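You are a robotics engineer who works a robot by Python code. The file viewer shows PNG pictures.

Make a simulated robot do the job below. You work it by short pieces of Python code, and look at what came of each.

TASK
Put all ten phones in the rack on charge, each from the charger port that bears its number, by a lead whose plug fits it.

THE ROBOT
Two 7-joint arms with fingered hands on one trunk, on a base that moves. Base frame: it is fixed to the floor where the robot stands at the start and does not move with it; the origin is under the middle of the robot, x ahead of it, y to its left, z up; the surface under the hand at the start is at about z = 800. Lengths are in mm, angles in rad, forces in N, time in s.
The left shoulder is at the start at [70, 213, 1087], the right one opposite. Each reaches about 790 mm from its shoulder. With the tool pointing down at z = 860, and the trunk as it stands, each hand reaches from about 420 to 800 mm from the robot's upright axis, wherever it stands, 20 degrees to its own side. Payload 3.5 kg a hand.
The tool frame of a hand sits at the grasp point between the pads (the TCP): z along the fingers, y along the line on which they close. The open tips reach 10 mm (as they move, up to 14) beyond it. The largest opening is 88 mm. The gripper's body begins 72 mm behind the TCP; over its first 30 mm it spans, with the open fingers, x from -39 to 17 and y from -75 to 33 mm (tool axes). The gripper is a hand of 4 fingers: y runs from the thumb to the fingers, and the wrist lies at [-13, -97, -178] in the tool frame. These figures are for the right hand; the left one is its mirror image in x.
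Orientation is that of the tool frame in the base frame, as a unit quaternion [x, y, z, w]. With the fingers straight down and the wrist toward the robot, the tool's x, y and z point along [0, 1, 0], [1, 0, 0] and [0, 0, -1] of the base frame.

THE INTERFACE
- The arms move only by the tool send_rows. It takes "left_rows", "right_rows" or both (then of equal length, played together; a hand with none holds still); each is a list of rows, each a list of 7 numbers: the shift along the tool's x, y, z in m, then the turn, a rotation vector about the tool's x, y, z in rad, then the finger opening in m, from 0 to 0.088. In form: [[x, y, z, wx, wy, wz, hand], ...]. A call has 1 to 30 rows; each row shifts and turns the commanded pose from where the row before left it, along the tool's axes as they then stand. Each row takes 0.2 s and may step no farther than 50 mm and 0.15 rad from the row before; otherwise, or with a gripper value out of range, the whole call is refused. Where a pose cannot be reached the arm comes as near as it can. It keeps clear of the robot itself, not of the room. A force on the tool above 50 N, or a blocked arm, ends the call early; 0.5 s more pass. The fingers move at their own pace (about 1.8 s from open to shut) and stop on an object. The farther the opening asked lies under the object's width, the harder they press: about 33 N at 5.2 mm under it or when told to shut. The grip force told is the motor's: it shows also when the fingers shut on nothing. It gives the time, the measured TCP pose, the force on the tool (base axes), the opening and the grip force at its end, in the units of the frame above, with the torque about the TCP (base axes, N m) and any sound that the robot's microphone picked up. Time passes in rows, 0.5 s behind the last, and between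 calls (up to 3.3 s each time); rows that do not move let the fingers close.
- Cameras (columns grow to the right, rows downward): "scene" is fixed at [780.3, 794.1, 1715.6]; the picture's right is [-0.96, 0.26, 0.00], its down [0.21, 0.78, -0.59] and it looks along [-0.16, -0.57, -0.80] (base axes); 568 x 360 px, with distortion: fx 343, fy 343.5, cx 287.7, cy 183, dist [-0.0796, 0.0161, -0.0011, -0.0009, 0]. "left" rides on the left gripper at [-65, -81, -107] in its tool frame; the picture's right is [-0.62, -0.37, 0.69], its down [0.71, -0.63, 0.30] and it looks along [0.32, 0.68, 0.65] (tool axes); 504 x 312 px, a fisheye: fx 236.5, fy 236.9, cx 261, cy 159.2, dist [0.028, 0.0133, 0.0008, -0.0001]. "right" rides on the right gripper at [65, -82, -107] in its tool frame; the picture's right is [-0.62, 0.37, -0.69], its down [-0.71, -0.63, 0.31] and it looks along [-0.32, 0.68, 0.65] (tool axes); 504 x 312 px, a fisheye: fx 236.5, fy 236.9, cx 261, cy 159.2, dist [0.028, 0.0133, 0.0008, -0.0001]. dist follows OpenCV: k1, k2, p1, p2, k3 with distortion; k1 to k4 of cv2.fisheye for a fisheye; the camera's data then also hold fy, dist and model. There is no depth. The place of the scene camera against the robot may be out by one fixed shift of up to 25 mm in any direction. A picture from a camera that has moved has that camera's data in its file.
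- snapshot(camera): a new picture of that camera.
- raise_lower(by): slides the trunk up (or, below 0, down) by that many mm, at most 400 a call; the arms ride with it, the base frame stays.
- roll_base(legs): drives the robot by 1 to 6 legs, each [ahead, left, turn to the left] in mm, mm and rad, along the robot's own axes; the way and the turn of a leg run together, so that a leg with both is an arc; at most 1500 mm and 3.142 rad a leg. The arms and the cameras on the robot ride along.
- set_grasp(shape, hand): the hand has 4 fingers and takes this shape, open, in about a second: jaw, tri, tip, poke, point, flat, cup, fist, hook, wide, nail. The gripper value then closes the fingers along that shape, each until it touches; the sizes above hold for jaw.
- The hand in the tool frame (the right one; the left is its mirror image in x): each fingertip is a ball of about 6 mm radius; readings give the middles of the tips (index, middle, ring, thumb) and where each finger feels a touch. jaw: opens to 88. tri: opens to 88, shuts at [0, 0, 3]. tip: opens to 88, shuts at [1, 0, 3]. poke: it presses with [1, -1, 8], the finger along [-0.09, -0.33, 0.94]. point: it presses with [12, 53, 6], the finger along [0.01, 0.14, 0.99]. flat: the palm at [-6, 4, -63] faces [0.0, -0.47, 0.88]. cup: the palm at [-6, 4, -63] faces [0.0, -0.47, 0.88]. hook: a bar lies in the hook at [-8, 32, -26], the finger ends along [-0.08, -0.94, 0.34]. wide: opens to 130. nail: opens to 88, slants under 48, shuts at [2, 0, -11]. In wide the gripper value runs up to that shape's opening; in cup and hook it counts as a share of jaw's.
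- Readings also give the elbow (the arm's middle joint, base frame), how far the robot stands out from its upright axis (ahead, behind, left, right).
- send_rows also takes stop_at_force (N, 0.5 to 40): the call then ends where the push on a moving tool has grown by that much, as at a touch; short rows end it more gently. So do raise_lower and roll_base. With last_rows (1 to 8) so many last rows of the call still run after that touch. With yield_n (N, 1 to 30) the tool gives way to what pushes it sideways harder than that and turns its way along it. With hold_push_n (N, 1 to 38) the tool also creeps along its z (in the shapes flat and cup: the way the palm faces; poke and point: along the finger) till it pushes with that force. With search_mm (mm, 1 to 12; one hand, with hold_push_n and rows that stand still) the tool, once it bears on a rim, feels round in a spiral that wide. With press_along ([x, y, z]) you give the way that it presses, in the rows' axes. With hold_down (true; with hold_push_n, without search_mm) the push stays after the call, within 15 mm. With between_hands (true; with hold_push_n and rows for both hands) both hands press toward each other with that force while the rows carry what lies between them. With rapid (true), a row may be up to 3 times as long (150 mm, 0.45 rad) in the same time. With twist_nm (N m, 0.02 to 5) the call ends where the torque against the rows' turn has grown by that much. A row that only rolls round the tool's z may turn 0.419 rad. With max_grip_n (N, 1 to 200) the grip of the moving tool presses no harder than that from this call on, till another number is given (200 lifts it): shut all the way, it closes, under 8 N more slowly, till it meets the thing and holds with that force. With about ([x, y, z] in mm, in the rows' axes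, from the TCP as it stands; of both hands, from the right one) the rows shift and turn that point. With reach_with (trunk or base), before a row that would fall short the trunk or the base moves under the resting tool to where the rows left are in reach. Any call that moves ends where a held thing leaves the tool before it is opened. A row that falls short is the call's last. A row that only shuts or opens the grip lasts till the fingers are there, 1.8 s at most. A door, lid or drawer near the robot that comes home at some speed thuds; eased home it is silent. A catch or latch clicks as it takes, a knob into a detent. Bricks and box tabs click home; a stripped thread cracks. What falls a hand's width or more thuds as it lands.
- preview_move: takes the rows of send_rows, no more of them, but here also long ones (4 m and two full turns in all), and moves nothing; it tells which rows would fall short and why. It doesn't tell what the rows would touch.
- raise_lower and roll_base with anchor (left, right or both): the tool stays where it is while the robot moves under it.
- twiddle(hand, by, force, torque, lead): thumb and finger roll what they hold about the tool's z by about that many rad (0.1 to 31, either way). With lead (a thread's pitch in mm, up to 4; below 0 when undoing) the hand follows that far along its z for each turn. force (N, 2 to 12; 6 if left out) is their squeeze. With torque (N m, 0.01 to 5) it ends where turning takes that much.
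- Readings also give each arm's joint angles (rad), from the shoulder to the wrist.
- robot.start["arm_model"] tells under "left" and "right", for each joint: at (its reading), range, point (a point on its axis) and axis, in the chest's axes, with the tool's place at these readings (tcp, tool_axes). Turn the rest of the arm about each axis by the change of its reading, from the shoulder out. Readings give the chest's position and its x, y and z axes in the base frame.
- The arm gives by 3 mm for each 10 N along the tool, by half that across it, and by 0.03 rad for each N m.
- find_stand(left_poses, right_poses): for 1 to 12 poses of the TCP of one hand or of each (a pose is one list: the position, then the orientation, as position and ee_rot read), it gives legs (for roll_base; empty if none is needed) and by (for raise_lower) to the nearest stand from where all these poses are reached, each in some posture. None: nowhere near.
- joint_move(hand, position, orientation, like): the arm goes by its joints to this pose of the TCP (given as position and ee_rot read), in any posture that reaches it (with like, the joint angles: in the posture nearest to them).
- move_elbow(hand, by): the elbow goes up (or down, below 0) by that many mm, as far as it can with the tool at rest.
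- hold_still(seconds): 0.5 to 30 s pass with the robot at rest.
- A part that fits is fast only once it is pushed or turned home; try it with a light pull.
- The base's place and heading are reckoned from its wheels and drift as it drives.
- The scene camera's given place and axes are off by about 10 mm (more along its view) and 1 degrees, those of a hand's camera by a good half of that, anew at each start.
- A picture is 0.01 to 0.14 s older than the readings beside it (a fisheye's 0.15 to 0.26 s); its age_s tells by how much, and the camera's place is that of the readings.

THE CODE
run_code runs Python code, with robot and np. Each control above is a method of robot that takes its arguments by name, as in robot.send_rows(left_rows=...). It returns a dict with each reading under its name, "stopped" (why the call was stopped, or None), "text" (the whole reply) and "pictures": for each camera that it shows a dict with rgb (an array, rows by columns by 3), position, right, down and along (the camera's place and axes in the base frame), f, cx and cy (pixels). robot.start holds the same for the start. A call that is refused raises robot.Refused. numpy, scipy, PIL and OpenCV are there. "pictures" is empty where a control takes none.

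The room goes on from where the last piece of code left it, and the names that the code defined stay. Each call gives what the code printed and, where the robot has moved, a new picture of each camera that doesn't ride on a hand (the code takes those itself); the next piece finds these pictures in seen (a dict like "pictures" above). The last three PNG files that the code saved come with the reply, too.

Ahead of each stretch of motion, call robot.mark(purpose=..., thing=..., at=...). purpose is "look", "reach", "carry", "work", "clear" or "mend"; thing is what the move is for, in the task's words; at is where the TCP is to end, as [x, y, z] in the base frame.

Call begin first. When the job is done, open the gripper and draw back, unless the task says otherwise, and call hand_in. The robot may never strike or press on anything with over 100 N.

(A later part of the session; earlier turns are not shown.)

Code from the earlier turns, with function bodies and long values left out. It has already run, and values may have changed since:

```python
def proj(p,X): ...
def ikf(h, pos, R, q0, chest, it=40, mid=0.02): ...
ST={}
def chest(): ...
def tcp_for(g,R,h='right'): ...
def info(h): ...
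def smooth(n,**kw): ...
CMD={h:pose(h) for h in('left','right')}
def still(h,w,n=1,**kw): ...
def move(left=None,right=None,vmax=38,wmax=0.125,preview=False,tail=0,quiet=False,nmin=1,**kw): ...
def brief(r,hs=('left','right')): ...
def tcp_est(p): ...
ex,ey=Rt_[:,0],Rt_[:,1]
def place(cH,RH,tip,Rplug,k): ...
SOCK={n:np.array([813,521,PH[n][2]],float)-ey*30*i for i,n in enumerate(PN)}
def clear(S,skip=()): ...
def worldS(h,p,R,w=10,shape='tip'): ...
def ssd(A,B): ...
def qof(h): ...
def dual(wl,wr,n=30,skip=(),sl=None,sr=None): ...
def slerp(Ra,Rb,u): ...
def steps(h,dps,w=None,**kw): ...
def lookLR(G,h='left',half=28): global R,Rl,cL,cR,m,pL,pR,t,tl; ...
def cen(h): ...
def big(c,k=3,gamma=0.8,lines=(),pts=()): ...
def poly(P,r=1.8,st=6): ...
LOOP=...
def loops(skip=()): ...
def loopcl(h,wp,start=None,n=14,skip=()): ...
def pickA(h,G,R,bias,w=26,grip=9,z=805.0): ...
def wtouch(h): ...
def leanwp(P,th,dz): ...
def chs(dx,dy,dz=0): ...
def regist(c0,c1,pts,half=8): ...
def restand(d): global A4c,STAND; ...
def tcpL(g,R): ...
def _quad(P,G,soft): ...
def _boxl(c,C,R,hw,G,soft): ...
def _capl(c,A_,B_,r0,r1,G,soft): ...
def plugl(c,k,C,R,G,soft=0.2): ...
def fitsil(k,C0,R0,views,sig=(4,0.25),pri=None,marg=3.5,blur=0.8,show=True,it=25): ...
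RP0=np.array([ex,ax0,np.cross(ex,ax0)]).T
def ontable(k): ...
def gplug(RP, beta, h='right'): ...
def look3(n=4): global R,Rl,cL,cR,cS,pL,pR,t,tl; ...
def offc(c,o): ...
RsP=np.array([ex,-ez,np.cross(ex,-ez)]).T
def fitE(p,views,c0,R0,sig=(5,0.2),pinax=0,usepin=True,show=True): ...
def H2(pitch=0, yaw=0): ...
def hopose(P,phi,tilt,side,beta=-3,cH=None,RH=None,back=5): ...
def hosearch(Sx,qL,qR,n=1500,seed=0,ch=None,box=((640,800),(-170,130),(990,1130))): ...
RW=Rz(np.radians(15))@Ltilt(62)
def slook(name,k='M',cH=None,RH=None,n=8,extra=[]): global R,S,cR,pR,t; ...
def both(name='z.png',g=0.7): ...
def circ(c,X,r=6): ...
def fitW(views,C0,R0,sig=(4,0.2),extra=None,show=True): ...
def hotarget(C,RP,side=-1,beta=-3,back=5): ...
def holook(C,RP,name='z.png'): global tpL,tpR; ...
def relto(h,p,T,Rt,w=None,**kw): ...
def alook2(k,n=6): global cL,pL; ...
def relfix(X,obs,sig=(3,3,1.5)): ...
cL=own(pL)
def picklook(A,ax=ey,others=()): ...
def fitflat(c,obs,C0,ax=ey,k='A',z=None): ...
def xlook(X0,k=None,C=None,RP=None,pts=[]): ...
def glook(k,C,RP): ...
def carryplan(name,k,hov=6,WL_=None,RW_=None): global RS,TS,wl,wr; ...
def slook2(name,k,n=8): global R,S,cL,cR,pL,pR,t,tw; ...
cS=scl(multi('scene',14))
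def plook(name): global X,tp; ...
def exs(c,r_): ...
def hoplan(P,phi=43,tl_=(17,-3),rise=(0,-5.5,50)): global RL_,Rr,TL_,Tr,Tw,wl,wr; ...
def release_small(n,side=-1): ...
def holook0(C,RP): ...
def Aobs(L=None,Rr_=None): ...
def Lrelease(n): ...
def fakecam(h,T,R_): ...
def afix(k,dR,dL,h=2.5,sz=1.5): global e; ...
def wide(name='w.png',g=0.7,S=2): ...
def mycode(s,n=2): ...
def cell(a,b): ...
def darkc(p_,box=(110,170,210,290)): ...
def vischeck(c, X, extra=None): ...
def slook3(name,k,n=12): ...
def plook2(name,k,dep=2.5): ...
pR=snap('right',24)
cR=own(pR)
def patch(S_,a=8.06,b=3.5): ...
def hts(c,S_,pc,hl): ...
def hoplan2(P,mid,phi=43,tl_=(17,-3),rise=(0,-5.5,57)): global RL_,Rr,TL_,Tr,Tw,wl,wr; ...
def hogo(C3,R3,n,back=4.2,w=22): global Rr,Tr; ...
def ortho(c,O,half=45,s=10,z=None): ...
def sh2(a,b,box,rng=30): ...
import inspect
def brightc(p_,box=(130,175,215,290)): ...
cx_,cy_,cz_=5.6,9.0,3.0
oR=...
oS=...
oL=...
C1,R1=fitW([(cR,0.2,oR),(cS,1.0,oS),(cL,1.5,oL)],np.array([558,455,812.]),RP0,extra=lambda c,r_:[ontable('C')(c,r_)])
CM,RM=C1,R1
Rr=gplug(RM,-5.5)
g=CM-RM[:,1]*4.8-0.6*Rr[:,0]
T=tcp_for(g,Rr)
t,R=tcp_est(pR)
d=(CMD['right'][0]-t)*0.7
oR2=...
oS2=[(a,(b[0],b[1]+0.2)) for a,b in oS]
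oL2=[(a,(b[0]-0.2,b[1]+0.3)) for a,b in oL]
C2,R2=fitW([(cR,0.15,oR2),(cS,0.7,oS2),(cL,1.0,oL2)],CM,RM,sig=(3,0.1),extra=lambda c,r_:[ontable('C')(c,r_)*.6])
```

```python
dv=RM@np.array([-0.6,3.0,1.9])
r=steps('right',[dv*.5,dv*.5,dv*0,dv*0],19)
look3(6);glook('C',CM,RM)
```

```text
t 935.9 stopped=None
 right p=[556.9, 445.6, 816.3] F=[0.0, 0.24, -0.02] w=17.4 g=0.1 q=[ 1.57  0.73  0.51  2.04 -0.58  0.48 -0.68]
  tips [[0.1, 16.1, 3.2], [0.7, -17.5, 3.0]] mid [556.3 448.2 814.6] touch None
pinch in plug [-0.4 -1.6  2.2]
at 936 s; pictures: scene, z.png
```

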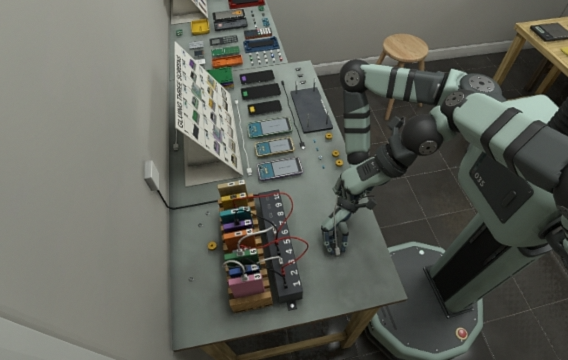

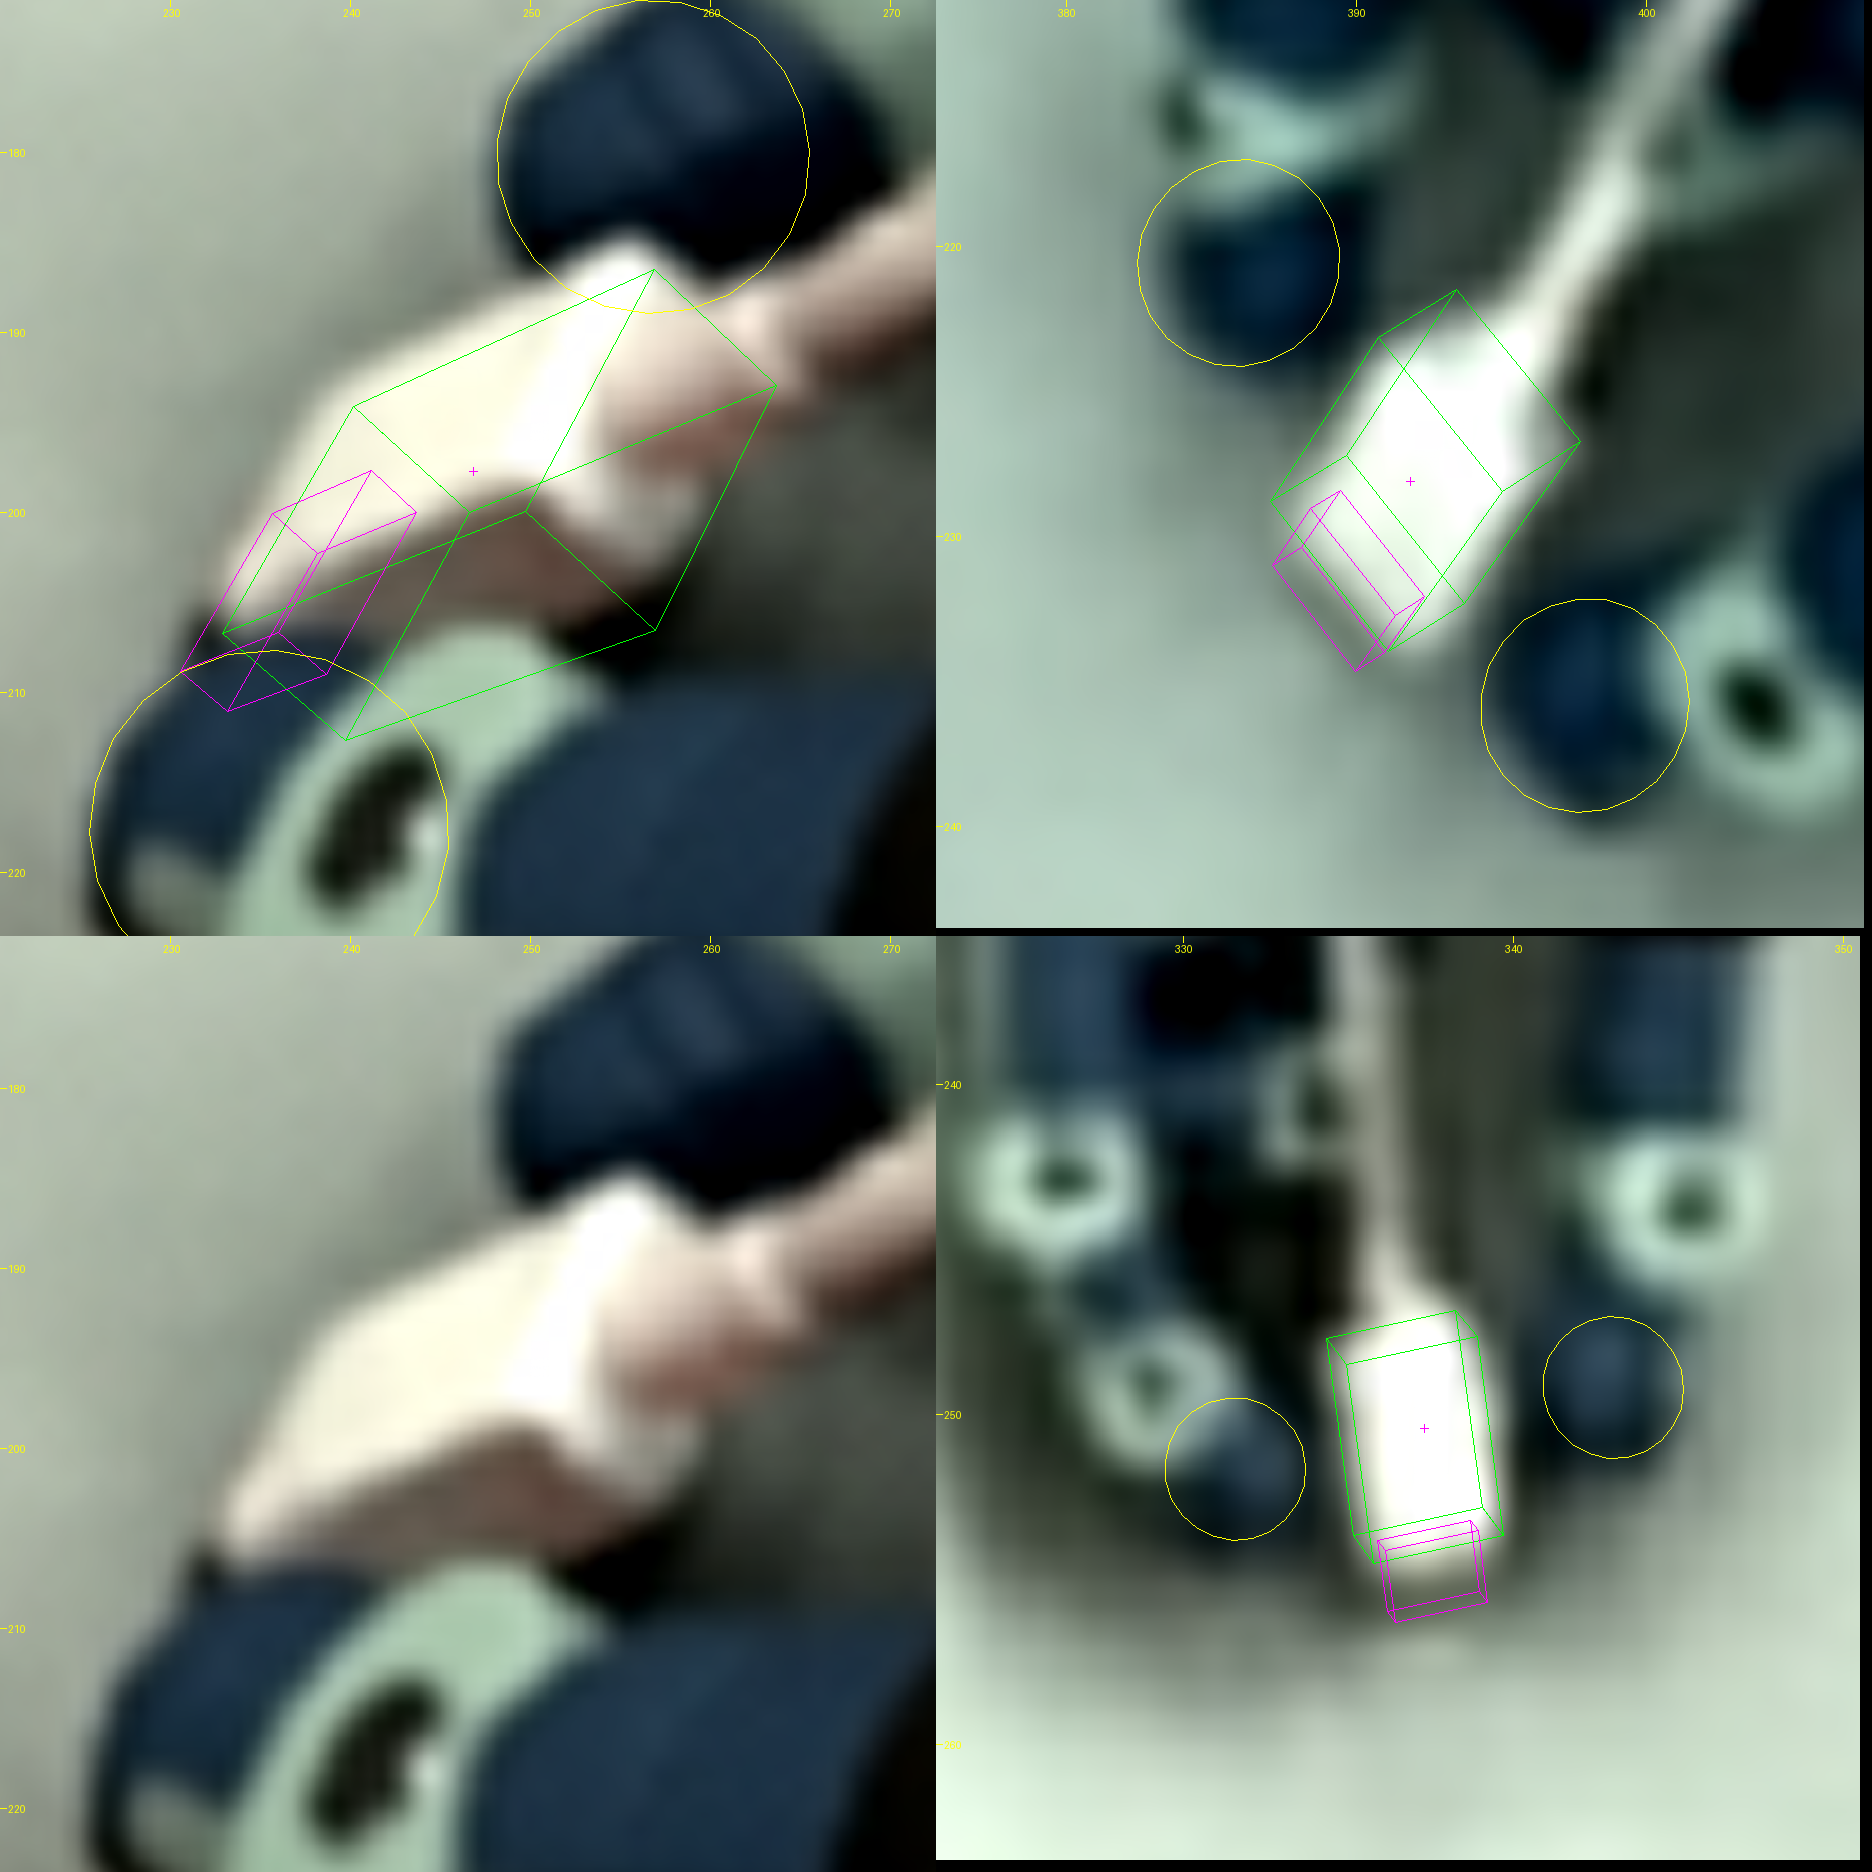

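```python
dv=RM@np.array([0.2,-3.2,-0.9])
r=steps('right',[dv*.5,dv*.5,dv*0,dv*0],19)
look3(6);glook('C',CM,RM)
```

```text
t 936.8 stopped=None
 right p=[556.3, 442.0, 816.8] F=[-0.17, -0.13, -0.29] w=17.4 g=0.0 q=[ 1.57  0.74  0.5   2.04 -0.58  0.47 -0.68]
  tips [[0.1, 16.1, 3.2], [0.7, -17.5, 3.0]] mid [555.7 444.6 815.1] touch None
pinch in plug [-0.7 -4.1  0.6]
at 937 s; pictures: scene, z.png
```

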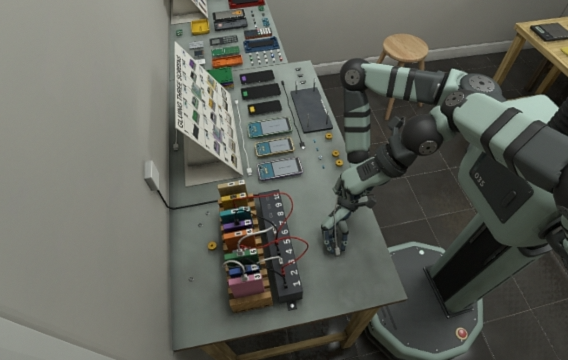

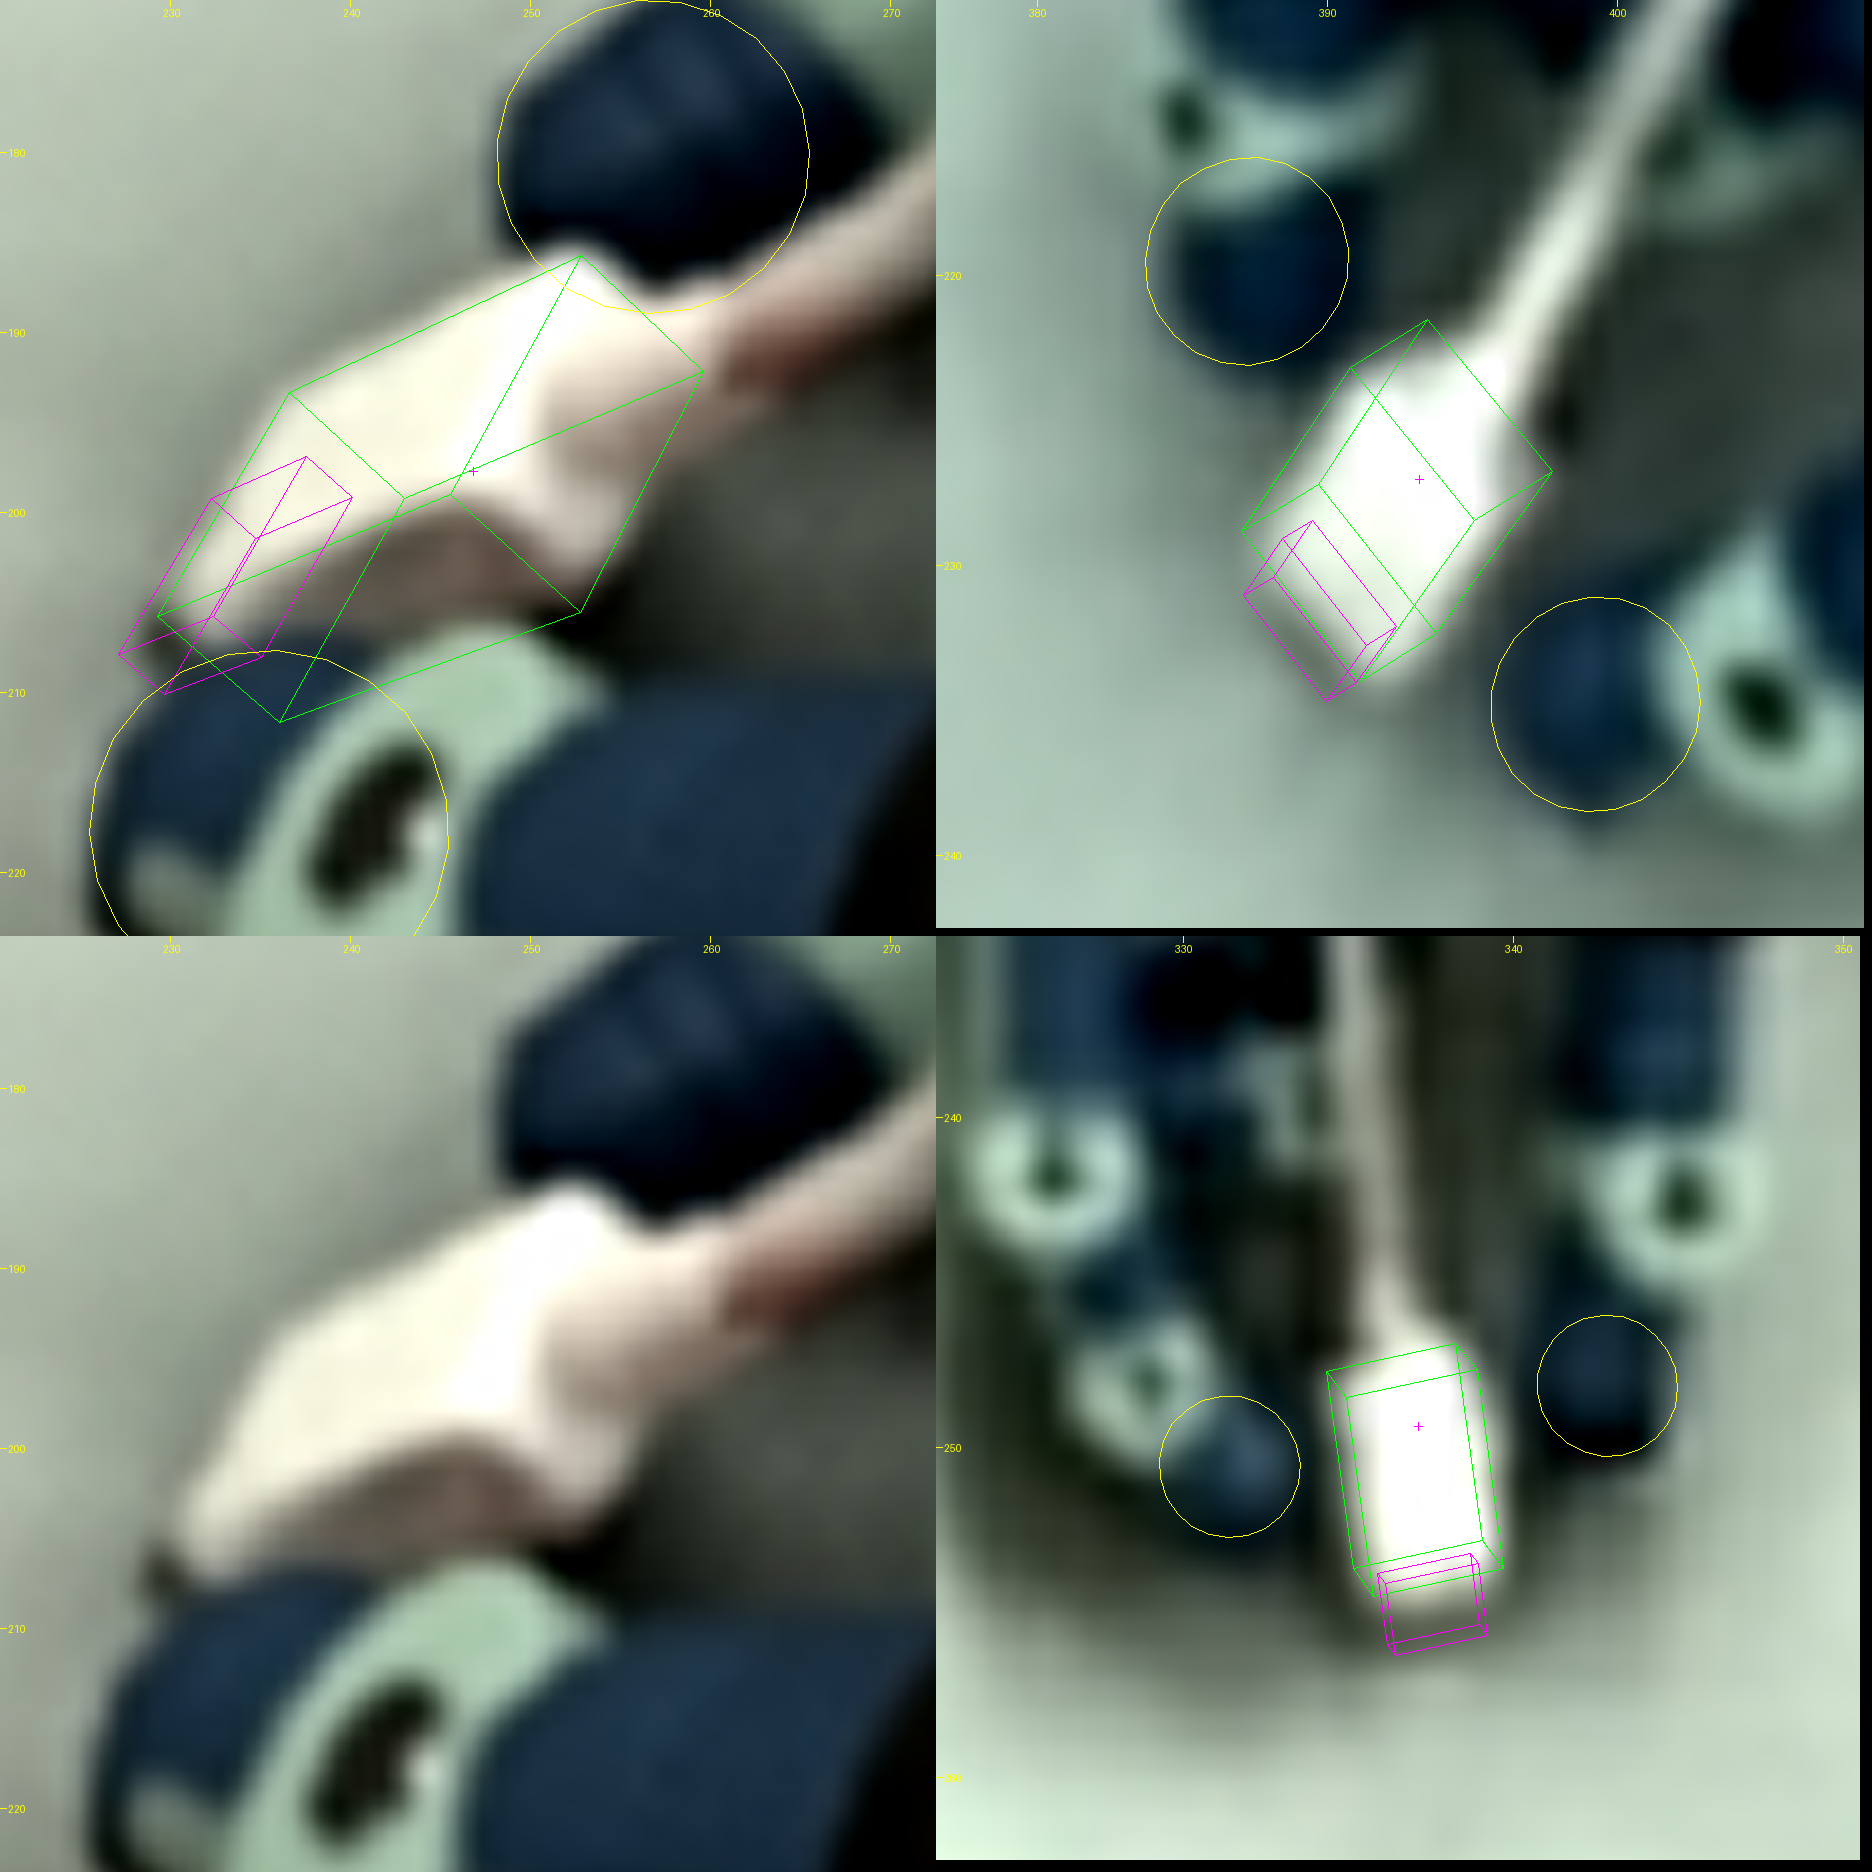

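```python
r=still('right',0,2,max_grip_n=7);r=still('right',0,2,max_grip_n=9);brief(r,['right']);info('right')
look3(8);glook('C',CM,RM)
```

```text
t 938.9 stopped=None
 right p=[556.4, 441.9, 816.7] F=[0.28, 0.03, 0.07] w=7.0 g=8.9 q=[ 1.57  0.74  0.5   2.04 -0.58  0.48 -0.68]
   touch [[0.8, 3.2, 2.7], None, None, [1.0, -8.1, 2.1]]
  tips [[0.6, 8.5, 5.0], [0.2, -12.6, 1.9]] mid [554.4 444.9 814.8] touch [[0.8, 3.2, 2.7], None, None, [1.0, -8.1, 2.1]]
pinch in plug [-2.  -3.7  0.6]
at 939 s; pictures: scene, z.png
```

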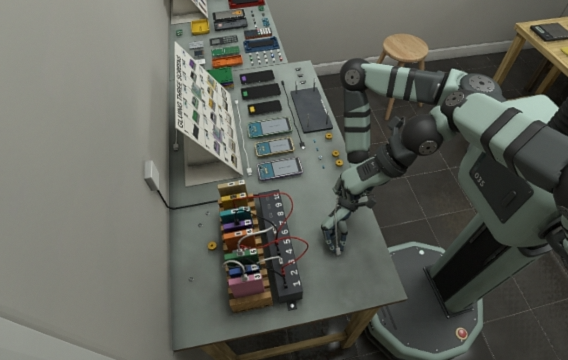

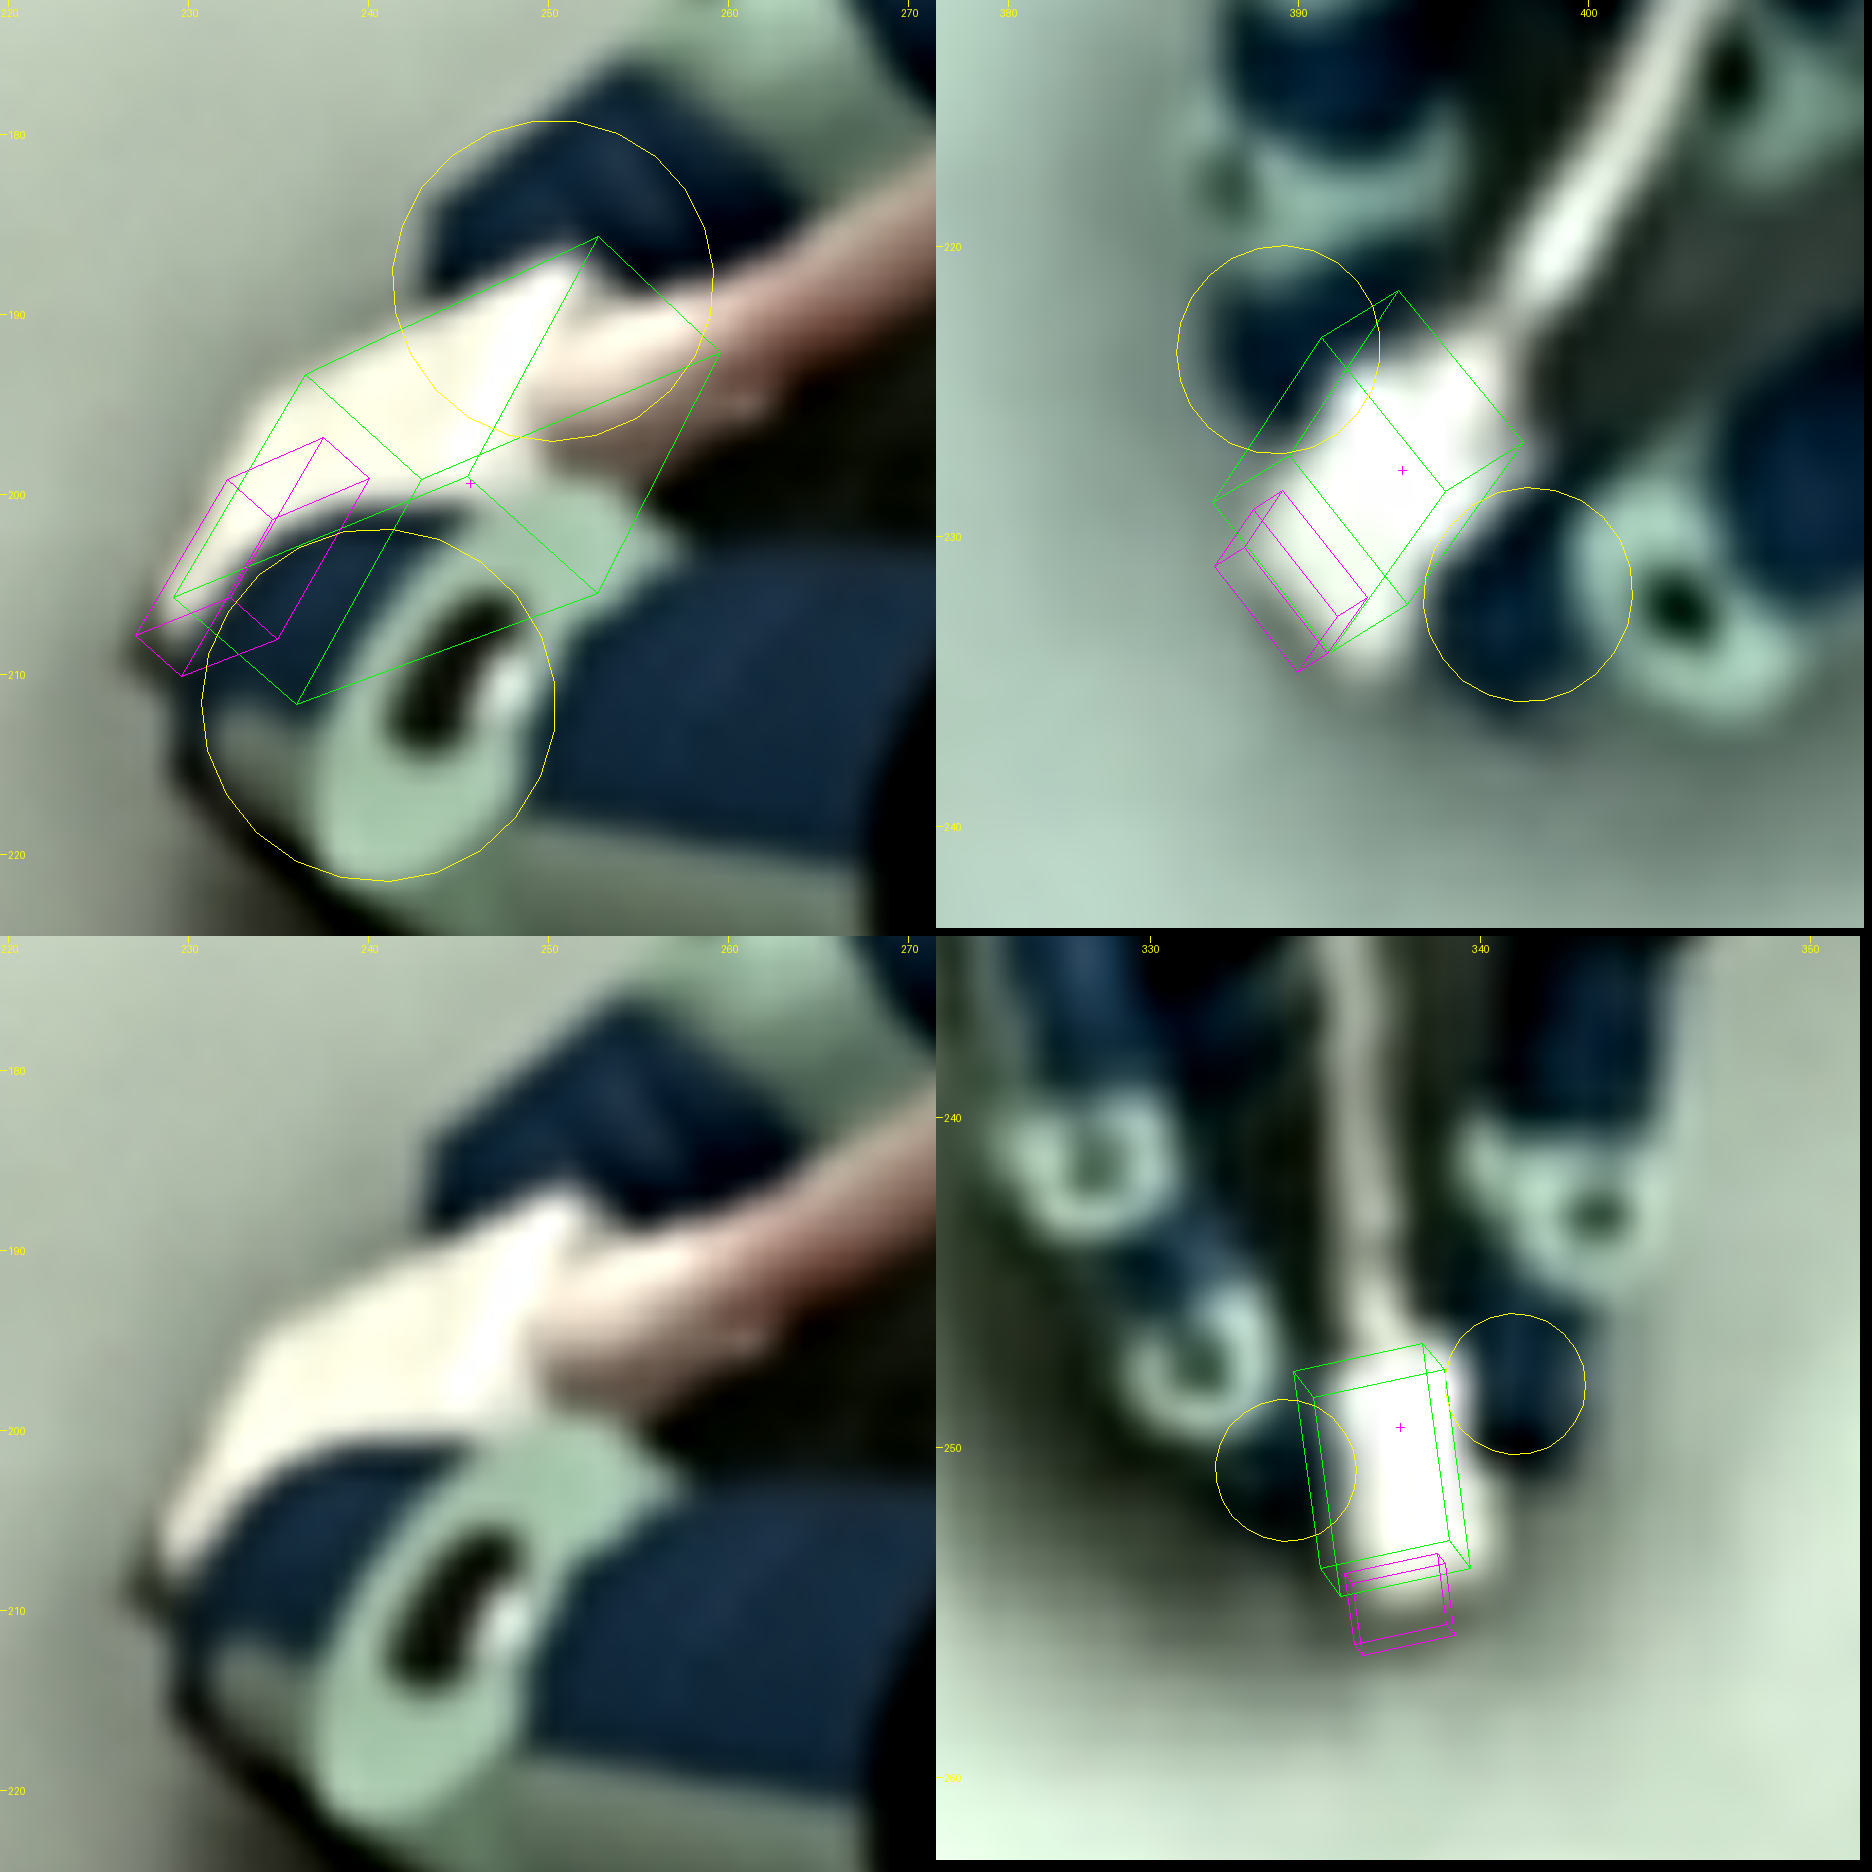

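```python
oR3=[((cx_,-cy_,cz_),(251.3,186.5)),((cx_,cy_,cz_),(234.2,194.7)),((-cx_,cy_,cz_),(228,206.9)),((-4,15.7,1.1),(226.5,208.5)),((cx_,cy_,cz_),(-cx_,cy_,cz_),(231,200.5))]
oL3=[((cx_,cy_,cz_),(388.3,230.5)),((-cx_,cy_,cz_),(392.2,235)),((-cx_,-cy_,-cz_),(398.3,227.8))]
cM,RMh=fitE(pR,[(cR,0.2,oR3),(cL,0.7,oL3)],R.T@(CM-1.7*ex-t),R.T@RM,sig=(3,0.08))
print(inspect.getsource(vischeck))
S=SOCK['orange'];TS,RS=place(cM,RMh,S+[0,0,6],RsP,'C');SR=worldS('right',TS,RS,6);print(TS,RS[:,2],{k:round(ssd(SR,poly(v))) for k,v in LOOP.items()},clear(SR,('table',)))
print('R cam',vischeck(fakecam('right',TS,RS),S+[0,0,3],SR[:1]+[0,0,500,0]))
for W in [(690,551,1035),(690,551,1060),(680,535,1060),(670,520,1060),(665,500,1065),(660,485,1060),(700,570,1060),(720,580,1070),(740,590,1080),(650,470,1060),(650,520,1030),(640,500,1010)]:
    W=np.array(W,float);SL=worldS('left',W,RW,12,'nail');q,e_,m_=ikf('left',W,RW,qof('left'),chest());c=fakecam('left',W,RW)
    print(W,vischeck(c,S+[0,0,3],SR),(c['position']-S).round(),'loops',round(ssd(SL,loops())),'R',round(ssd(SL,SR)),'ik',round(e_,1),round(m_,2))
print(RW)
```

```text
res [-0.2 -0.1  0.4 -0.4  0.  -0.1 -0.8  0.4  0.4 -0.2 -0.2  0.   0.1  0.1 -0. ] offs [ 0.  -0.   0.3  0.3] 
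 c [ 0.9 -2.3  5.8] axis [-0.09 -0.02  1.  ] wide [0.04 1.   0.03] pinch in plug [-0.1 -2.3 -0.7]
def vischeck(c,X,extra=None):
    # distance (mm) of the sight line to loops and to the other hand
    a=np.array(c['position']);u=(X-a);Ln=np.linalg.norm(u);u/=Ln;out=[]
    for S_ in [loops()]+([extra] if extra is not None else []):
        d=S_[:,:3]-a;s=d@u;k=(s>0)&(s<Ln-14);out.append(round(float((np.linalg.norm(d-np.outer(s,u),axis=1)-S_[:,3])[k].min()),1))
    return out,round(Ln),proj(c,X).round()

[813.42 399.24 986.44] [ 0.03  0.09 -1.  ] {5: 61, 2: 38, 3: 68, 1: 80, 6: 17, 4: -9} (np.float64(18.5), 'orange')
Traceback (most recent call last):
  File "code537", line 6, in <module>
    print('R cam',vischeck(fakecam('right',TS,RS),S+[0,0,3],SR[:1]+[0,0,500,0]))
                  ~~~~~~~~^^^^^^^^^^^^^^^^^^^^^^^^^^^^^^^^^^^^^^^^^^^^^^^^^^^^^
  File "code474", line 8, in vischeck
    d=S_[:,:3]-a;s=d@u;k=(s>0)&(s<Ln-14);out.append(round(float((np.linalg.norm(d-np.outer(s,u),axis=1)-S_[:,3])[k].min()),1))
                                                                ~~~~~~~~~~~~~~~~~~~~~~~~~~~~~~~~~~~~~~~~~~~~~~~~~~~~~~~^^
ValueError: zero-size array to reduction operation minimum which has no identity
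at 939 s; pictures: none, as the robot has not moved
```

```python
print('R cam',vischeck(fakecam('right',TS,RS),S+[0,0,3]))
for W in [(690,551,1035),(690,551,1060),(680,535,1060),(670,520,1060),(665,500,1065),(660,485,1060),(700,570,1060),(720,580,1070),(740,590,1080),(650,470,1060),(650,520,1030),(640,500,1010)]:
    W=np.array(W,float);SL=worldS('left',W,RW,12,'nail');q,e_,m_=ikf('left',W,RW,qof('left'),chest());c=fakecam('left',W,RW)
    print(W,vischeck(c,S+[0,0,3],SR),(c['position']-S).round(),'loops',round(ssd(SL,loops())),'R',round(ssd(SL,SR)),'ik',round(e_,1),round(m_,2),round(np.linalg.norm(W-S)))
print(RW,SOCK)
```

```text
R cam ([10.1], 169, array([227., 207.]))
[ 690.  551. 1035.] ([21.3, 10.6], 349, array([342., 174.])) [-219.  200.  187.] loops 65 R 89 ik 0.0 0.55 208
[ 690.  551. 1060.] ([20.3, 9.7], 363, array([335., 186.])) [-219.  200.  212.] loops 79 R 76 ik 0.0 0.54 218
[ 680.  535. 1060.] ([14.9, 9.4], 361, array([323., 181.])) [-229.  184.  212.] loops 70 R 66 ik 0.0 0.5 213
[ 670.  520. 1060.] ([9.6, 9.1], 360, array([313., 176.])) [-239.  169.  212.] loops 62 R 60 ik 0.0 0.47 211
[ 665.  500. 1065.] ([2.9, 8.4], 357, array([299., 175.])) [-244.  149.  217.] loops 60 R 47 ik 0.0 0.47 206
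[ 660.  485. 1060.] ([-0.8, 8.3], 352, array([290., 170.])) [-249.  134.  212.] loops 51 R 44 ik 0.0 0.47 201
[ 700.  570. 1060.] ([26.8, 10.1], 368, array([347., 191.])) [-209.  219.  212.] loops 77 R 91 ik 0.0 0.57 226
[ 720.  580. 1070.] ([28.7, 10.0], 369, array([355., 205.])) [-189.  229.  222.] loops 73 R 94 ik 0.0 0.66 230
[ 740.  590. 1080.] ([28.5, 9.9], 372, array([362., 219.])) [-169.  239.  232.] loops 72 R 99 ik 0.0 0.75 236
[ 650.  470. 1060.] ([2.2, 8.2], 354, array([279., 165.])) [-259.  119.  212.] loops 52 R 44 ik 0.0 0.45 203
[ 650.  520. 1030.] ([5.8, 10.4], 358, array([315., 152.])) [-259.  169.  182.] loops 44 R 86 ik 0.0 0.4 213
[ 640.  500. 1010.] ([0.7, 10.9], 346, array([306., 136.])) [-269.  149.  162.] loops 22 R 92 ik 0.0 0.4 205
[[-0.1   0.98  0.2 ]
 [ 0.46  0.22 -0.86]
 [-0.88 -0.   -0.47]] {'pink': array([816.01, 520.15, 965.  ]), 'blue': array([813.59, 491.04, 948.3 ]), 'green': array([813.81, 460.55, 971.1 ]), 'grey': array([812.6 , 430.52, 921.3 ]), 'orange': array([811.41, 400.85, 958.8 ]), 'purple': array([810.41, 370.85, 953.  ]), 'teal': array([809.09, 340.59, 968.3 ]), 'brown': array([807.92, 310.61, 925.3 ]), 'yellow': array([806.75, 280.64, 944.3 ]), 'tan': array([805.58, 250.66, 961.3 ])}
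at 939 s; pictures: none, as the robot has not moved
```

```python
WL_=np.array([693,556,1045.]);p0,R0=CMD['right'];pl0,Rl0=CMD['left']
wl=[(np.array([568,530,1108.]),slerp(Rl0,RW,.3),0),(np.array([628,565,1085.]),slerp(Rl0,RW,.75),0),(WL_,RW,0)]
wr=[(p0+[2,-2,40],R0,0),(np.array([590,420,990.]),slerp(R0,RS,.35),0),(np.array([672,385,1080.]),slerp(R0,RS,.8),0),(np.array([775,388,1092.]),RS,0),(np.array([817,397,1055.]),RS,0),(TS+[2,0,22],RS,0),(TS,RS,0)]
T=dual(wl,wr,skip=('table','orange'));print('loops R',loopcl('right',wr,n=20),'L',loopcl('left',wl));print(TS)
tx=move(left=wl,right=wr,preview=True,nmin=22)
```

```text
mutual 87 at 30; dist [293. 243. 202. 174. 158. 165. 186. 211. 227. 221. 206.]
  left clear 109.7 ('pink', 1.0) ikerr 0.0 margin 0.27 [ 1.82  0.83  1.16  1.96  0.18  0.39 -0.06]
  right clear 19.1 ('Ppurple', 1.0) ikerr 0.0 margin 0.23 [ 2.09  0.04  0.48  1.11  0.46 -0.26 -0.13]
loops R [121, 104, 88, 74, 61, 53, 57, 59, 57, 64, 70, 74, 58, 43, 34, 25, 14, 10, -8, -10] L [145, 141, 139, 140, 143, 136, 130, 125, 121, 118, 113, 99, 87, 74]
[813.42 399.24 986.44]
22 every row is in reach
left fingertips at the last pose, as now bent (base frame): [[702.0, 567.0, 1051.0], [681.0, 602.0, 1060.0], [676.0, 613.0, 1051.0], [678.0, 563.0, 1050.0]]
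right fingertips at the last pose, as now bent (base frame): [[822.0, 400.0, 983.0], [810.0, 388.0, 1034.0], [806.0, 374.0, 1038.0], [802.0, 400.0, 984.0]]
at 939 s; pictures: scene
```

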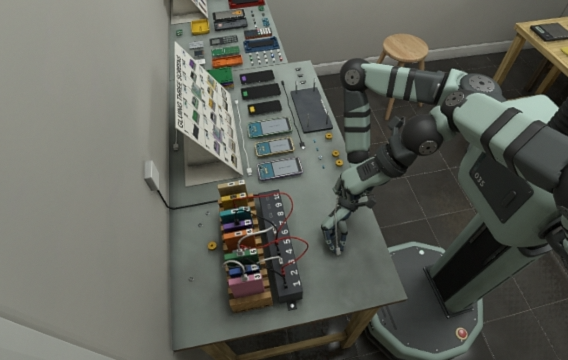

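```python
robot.mark(purpose='carry',thing='small plug of the white lead to phone 8',at=TS.round().tolist())
r=smooth(24,left=wl,right=wr,tail=3);info('right');print(r.get('heard'))
slook2('orange','C');wide()
```

```text
t 945.2 stopped=None
 left p=[693.9, 556.2, 1042.0] F=[0.01, 0.13, -0.08] w=10.7 g=7.0 q=[ 1.81  0.84  1.18  1.97  0.2   0.4  -0.06]
   touch [[-2.9, 6.6, -11.0], None, None, [-2.2, -9.5, -11.0]]
 right p=[814.1, 399.8, 985.2] F=[-0.04, -0.17, 0.26] w=7.0 g=9.1 q=[ 2.1   0.05  0.48  1.14  0.45 -0.24 -0.12]
   touch [[1.1, 5.3, 2.4], None, None, [1.2, -6.9, 1.7]]
  err left [ 0.9  0.2 -3. ] [ 0.3  0.4 -0.4]
  err right [ 0.7  0.6 -1.2] [ 0.1 -0.1  0.1]
  tips [[0.6, 8.5, 5.0], [0.2, -12.6, 1.9]] mid [812.2 400.7 981.8] touch [[1.1, 5.3, 2.4], None, None, [1.2, -6.9, 1.7]]
None
tip-sock [0.9 0.7 5.3] rot [ 0.  -0.1  0.1] sock px R [225.  208.9] L [342.7 179.4]
at 945 s; pictures: scene, z.png, w.png
```

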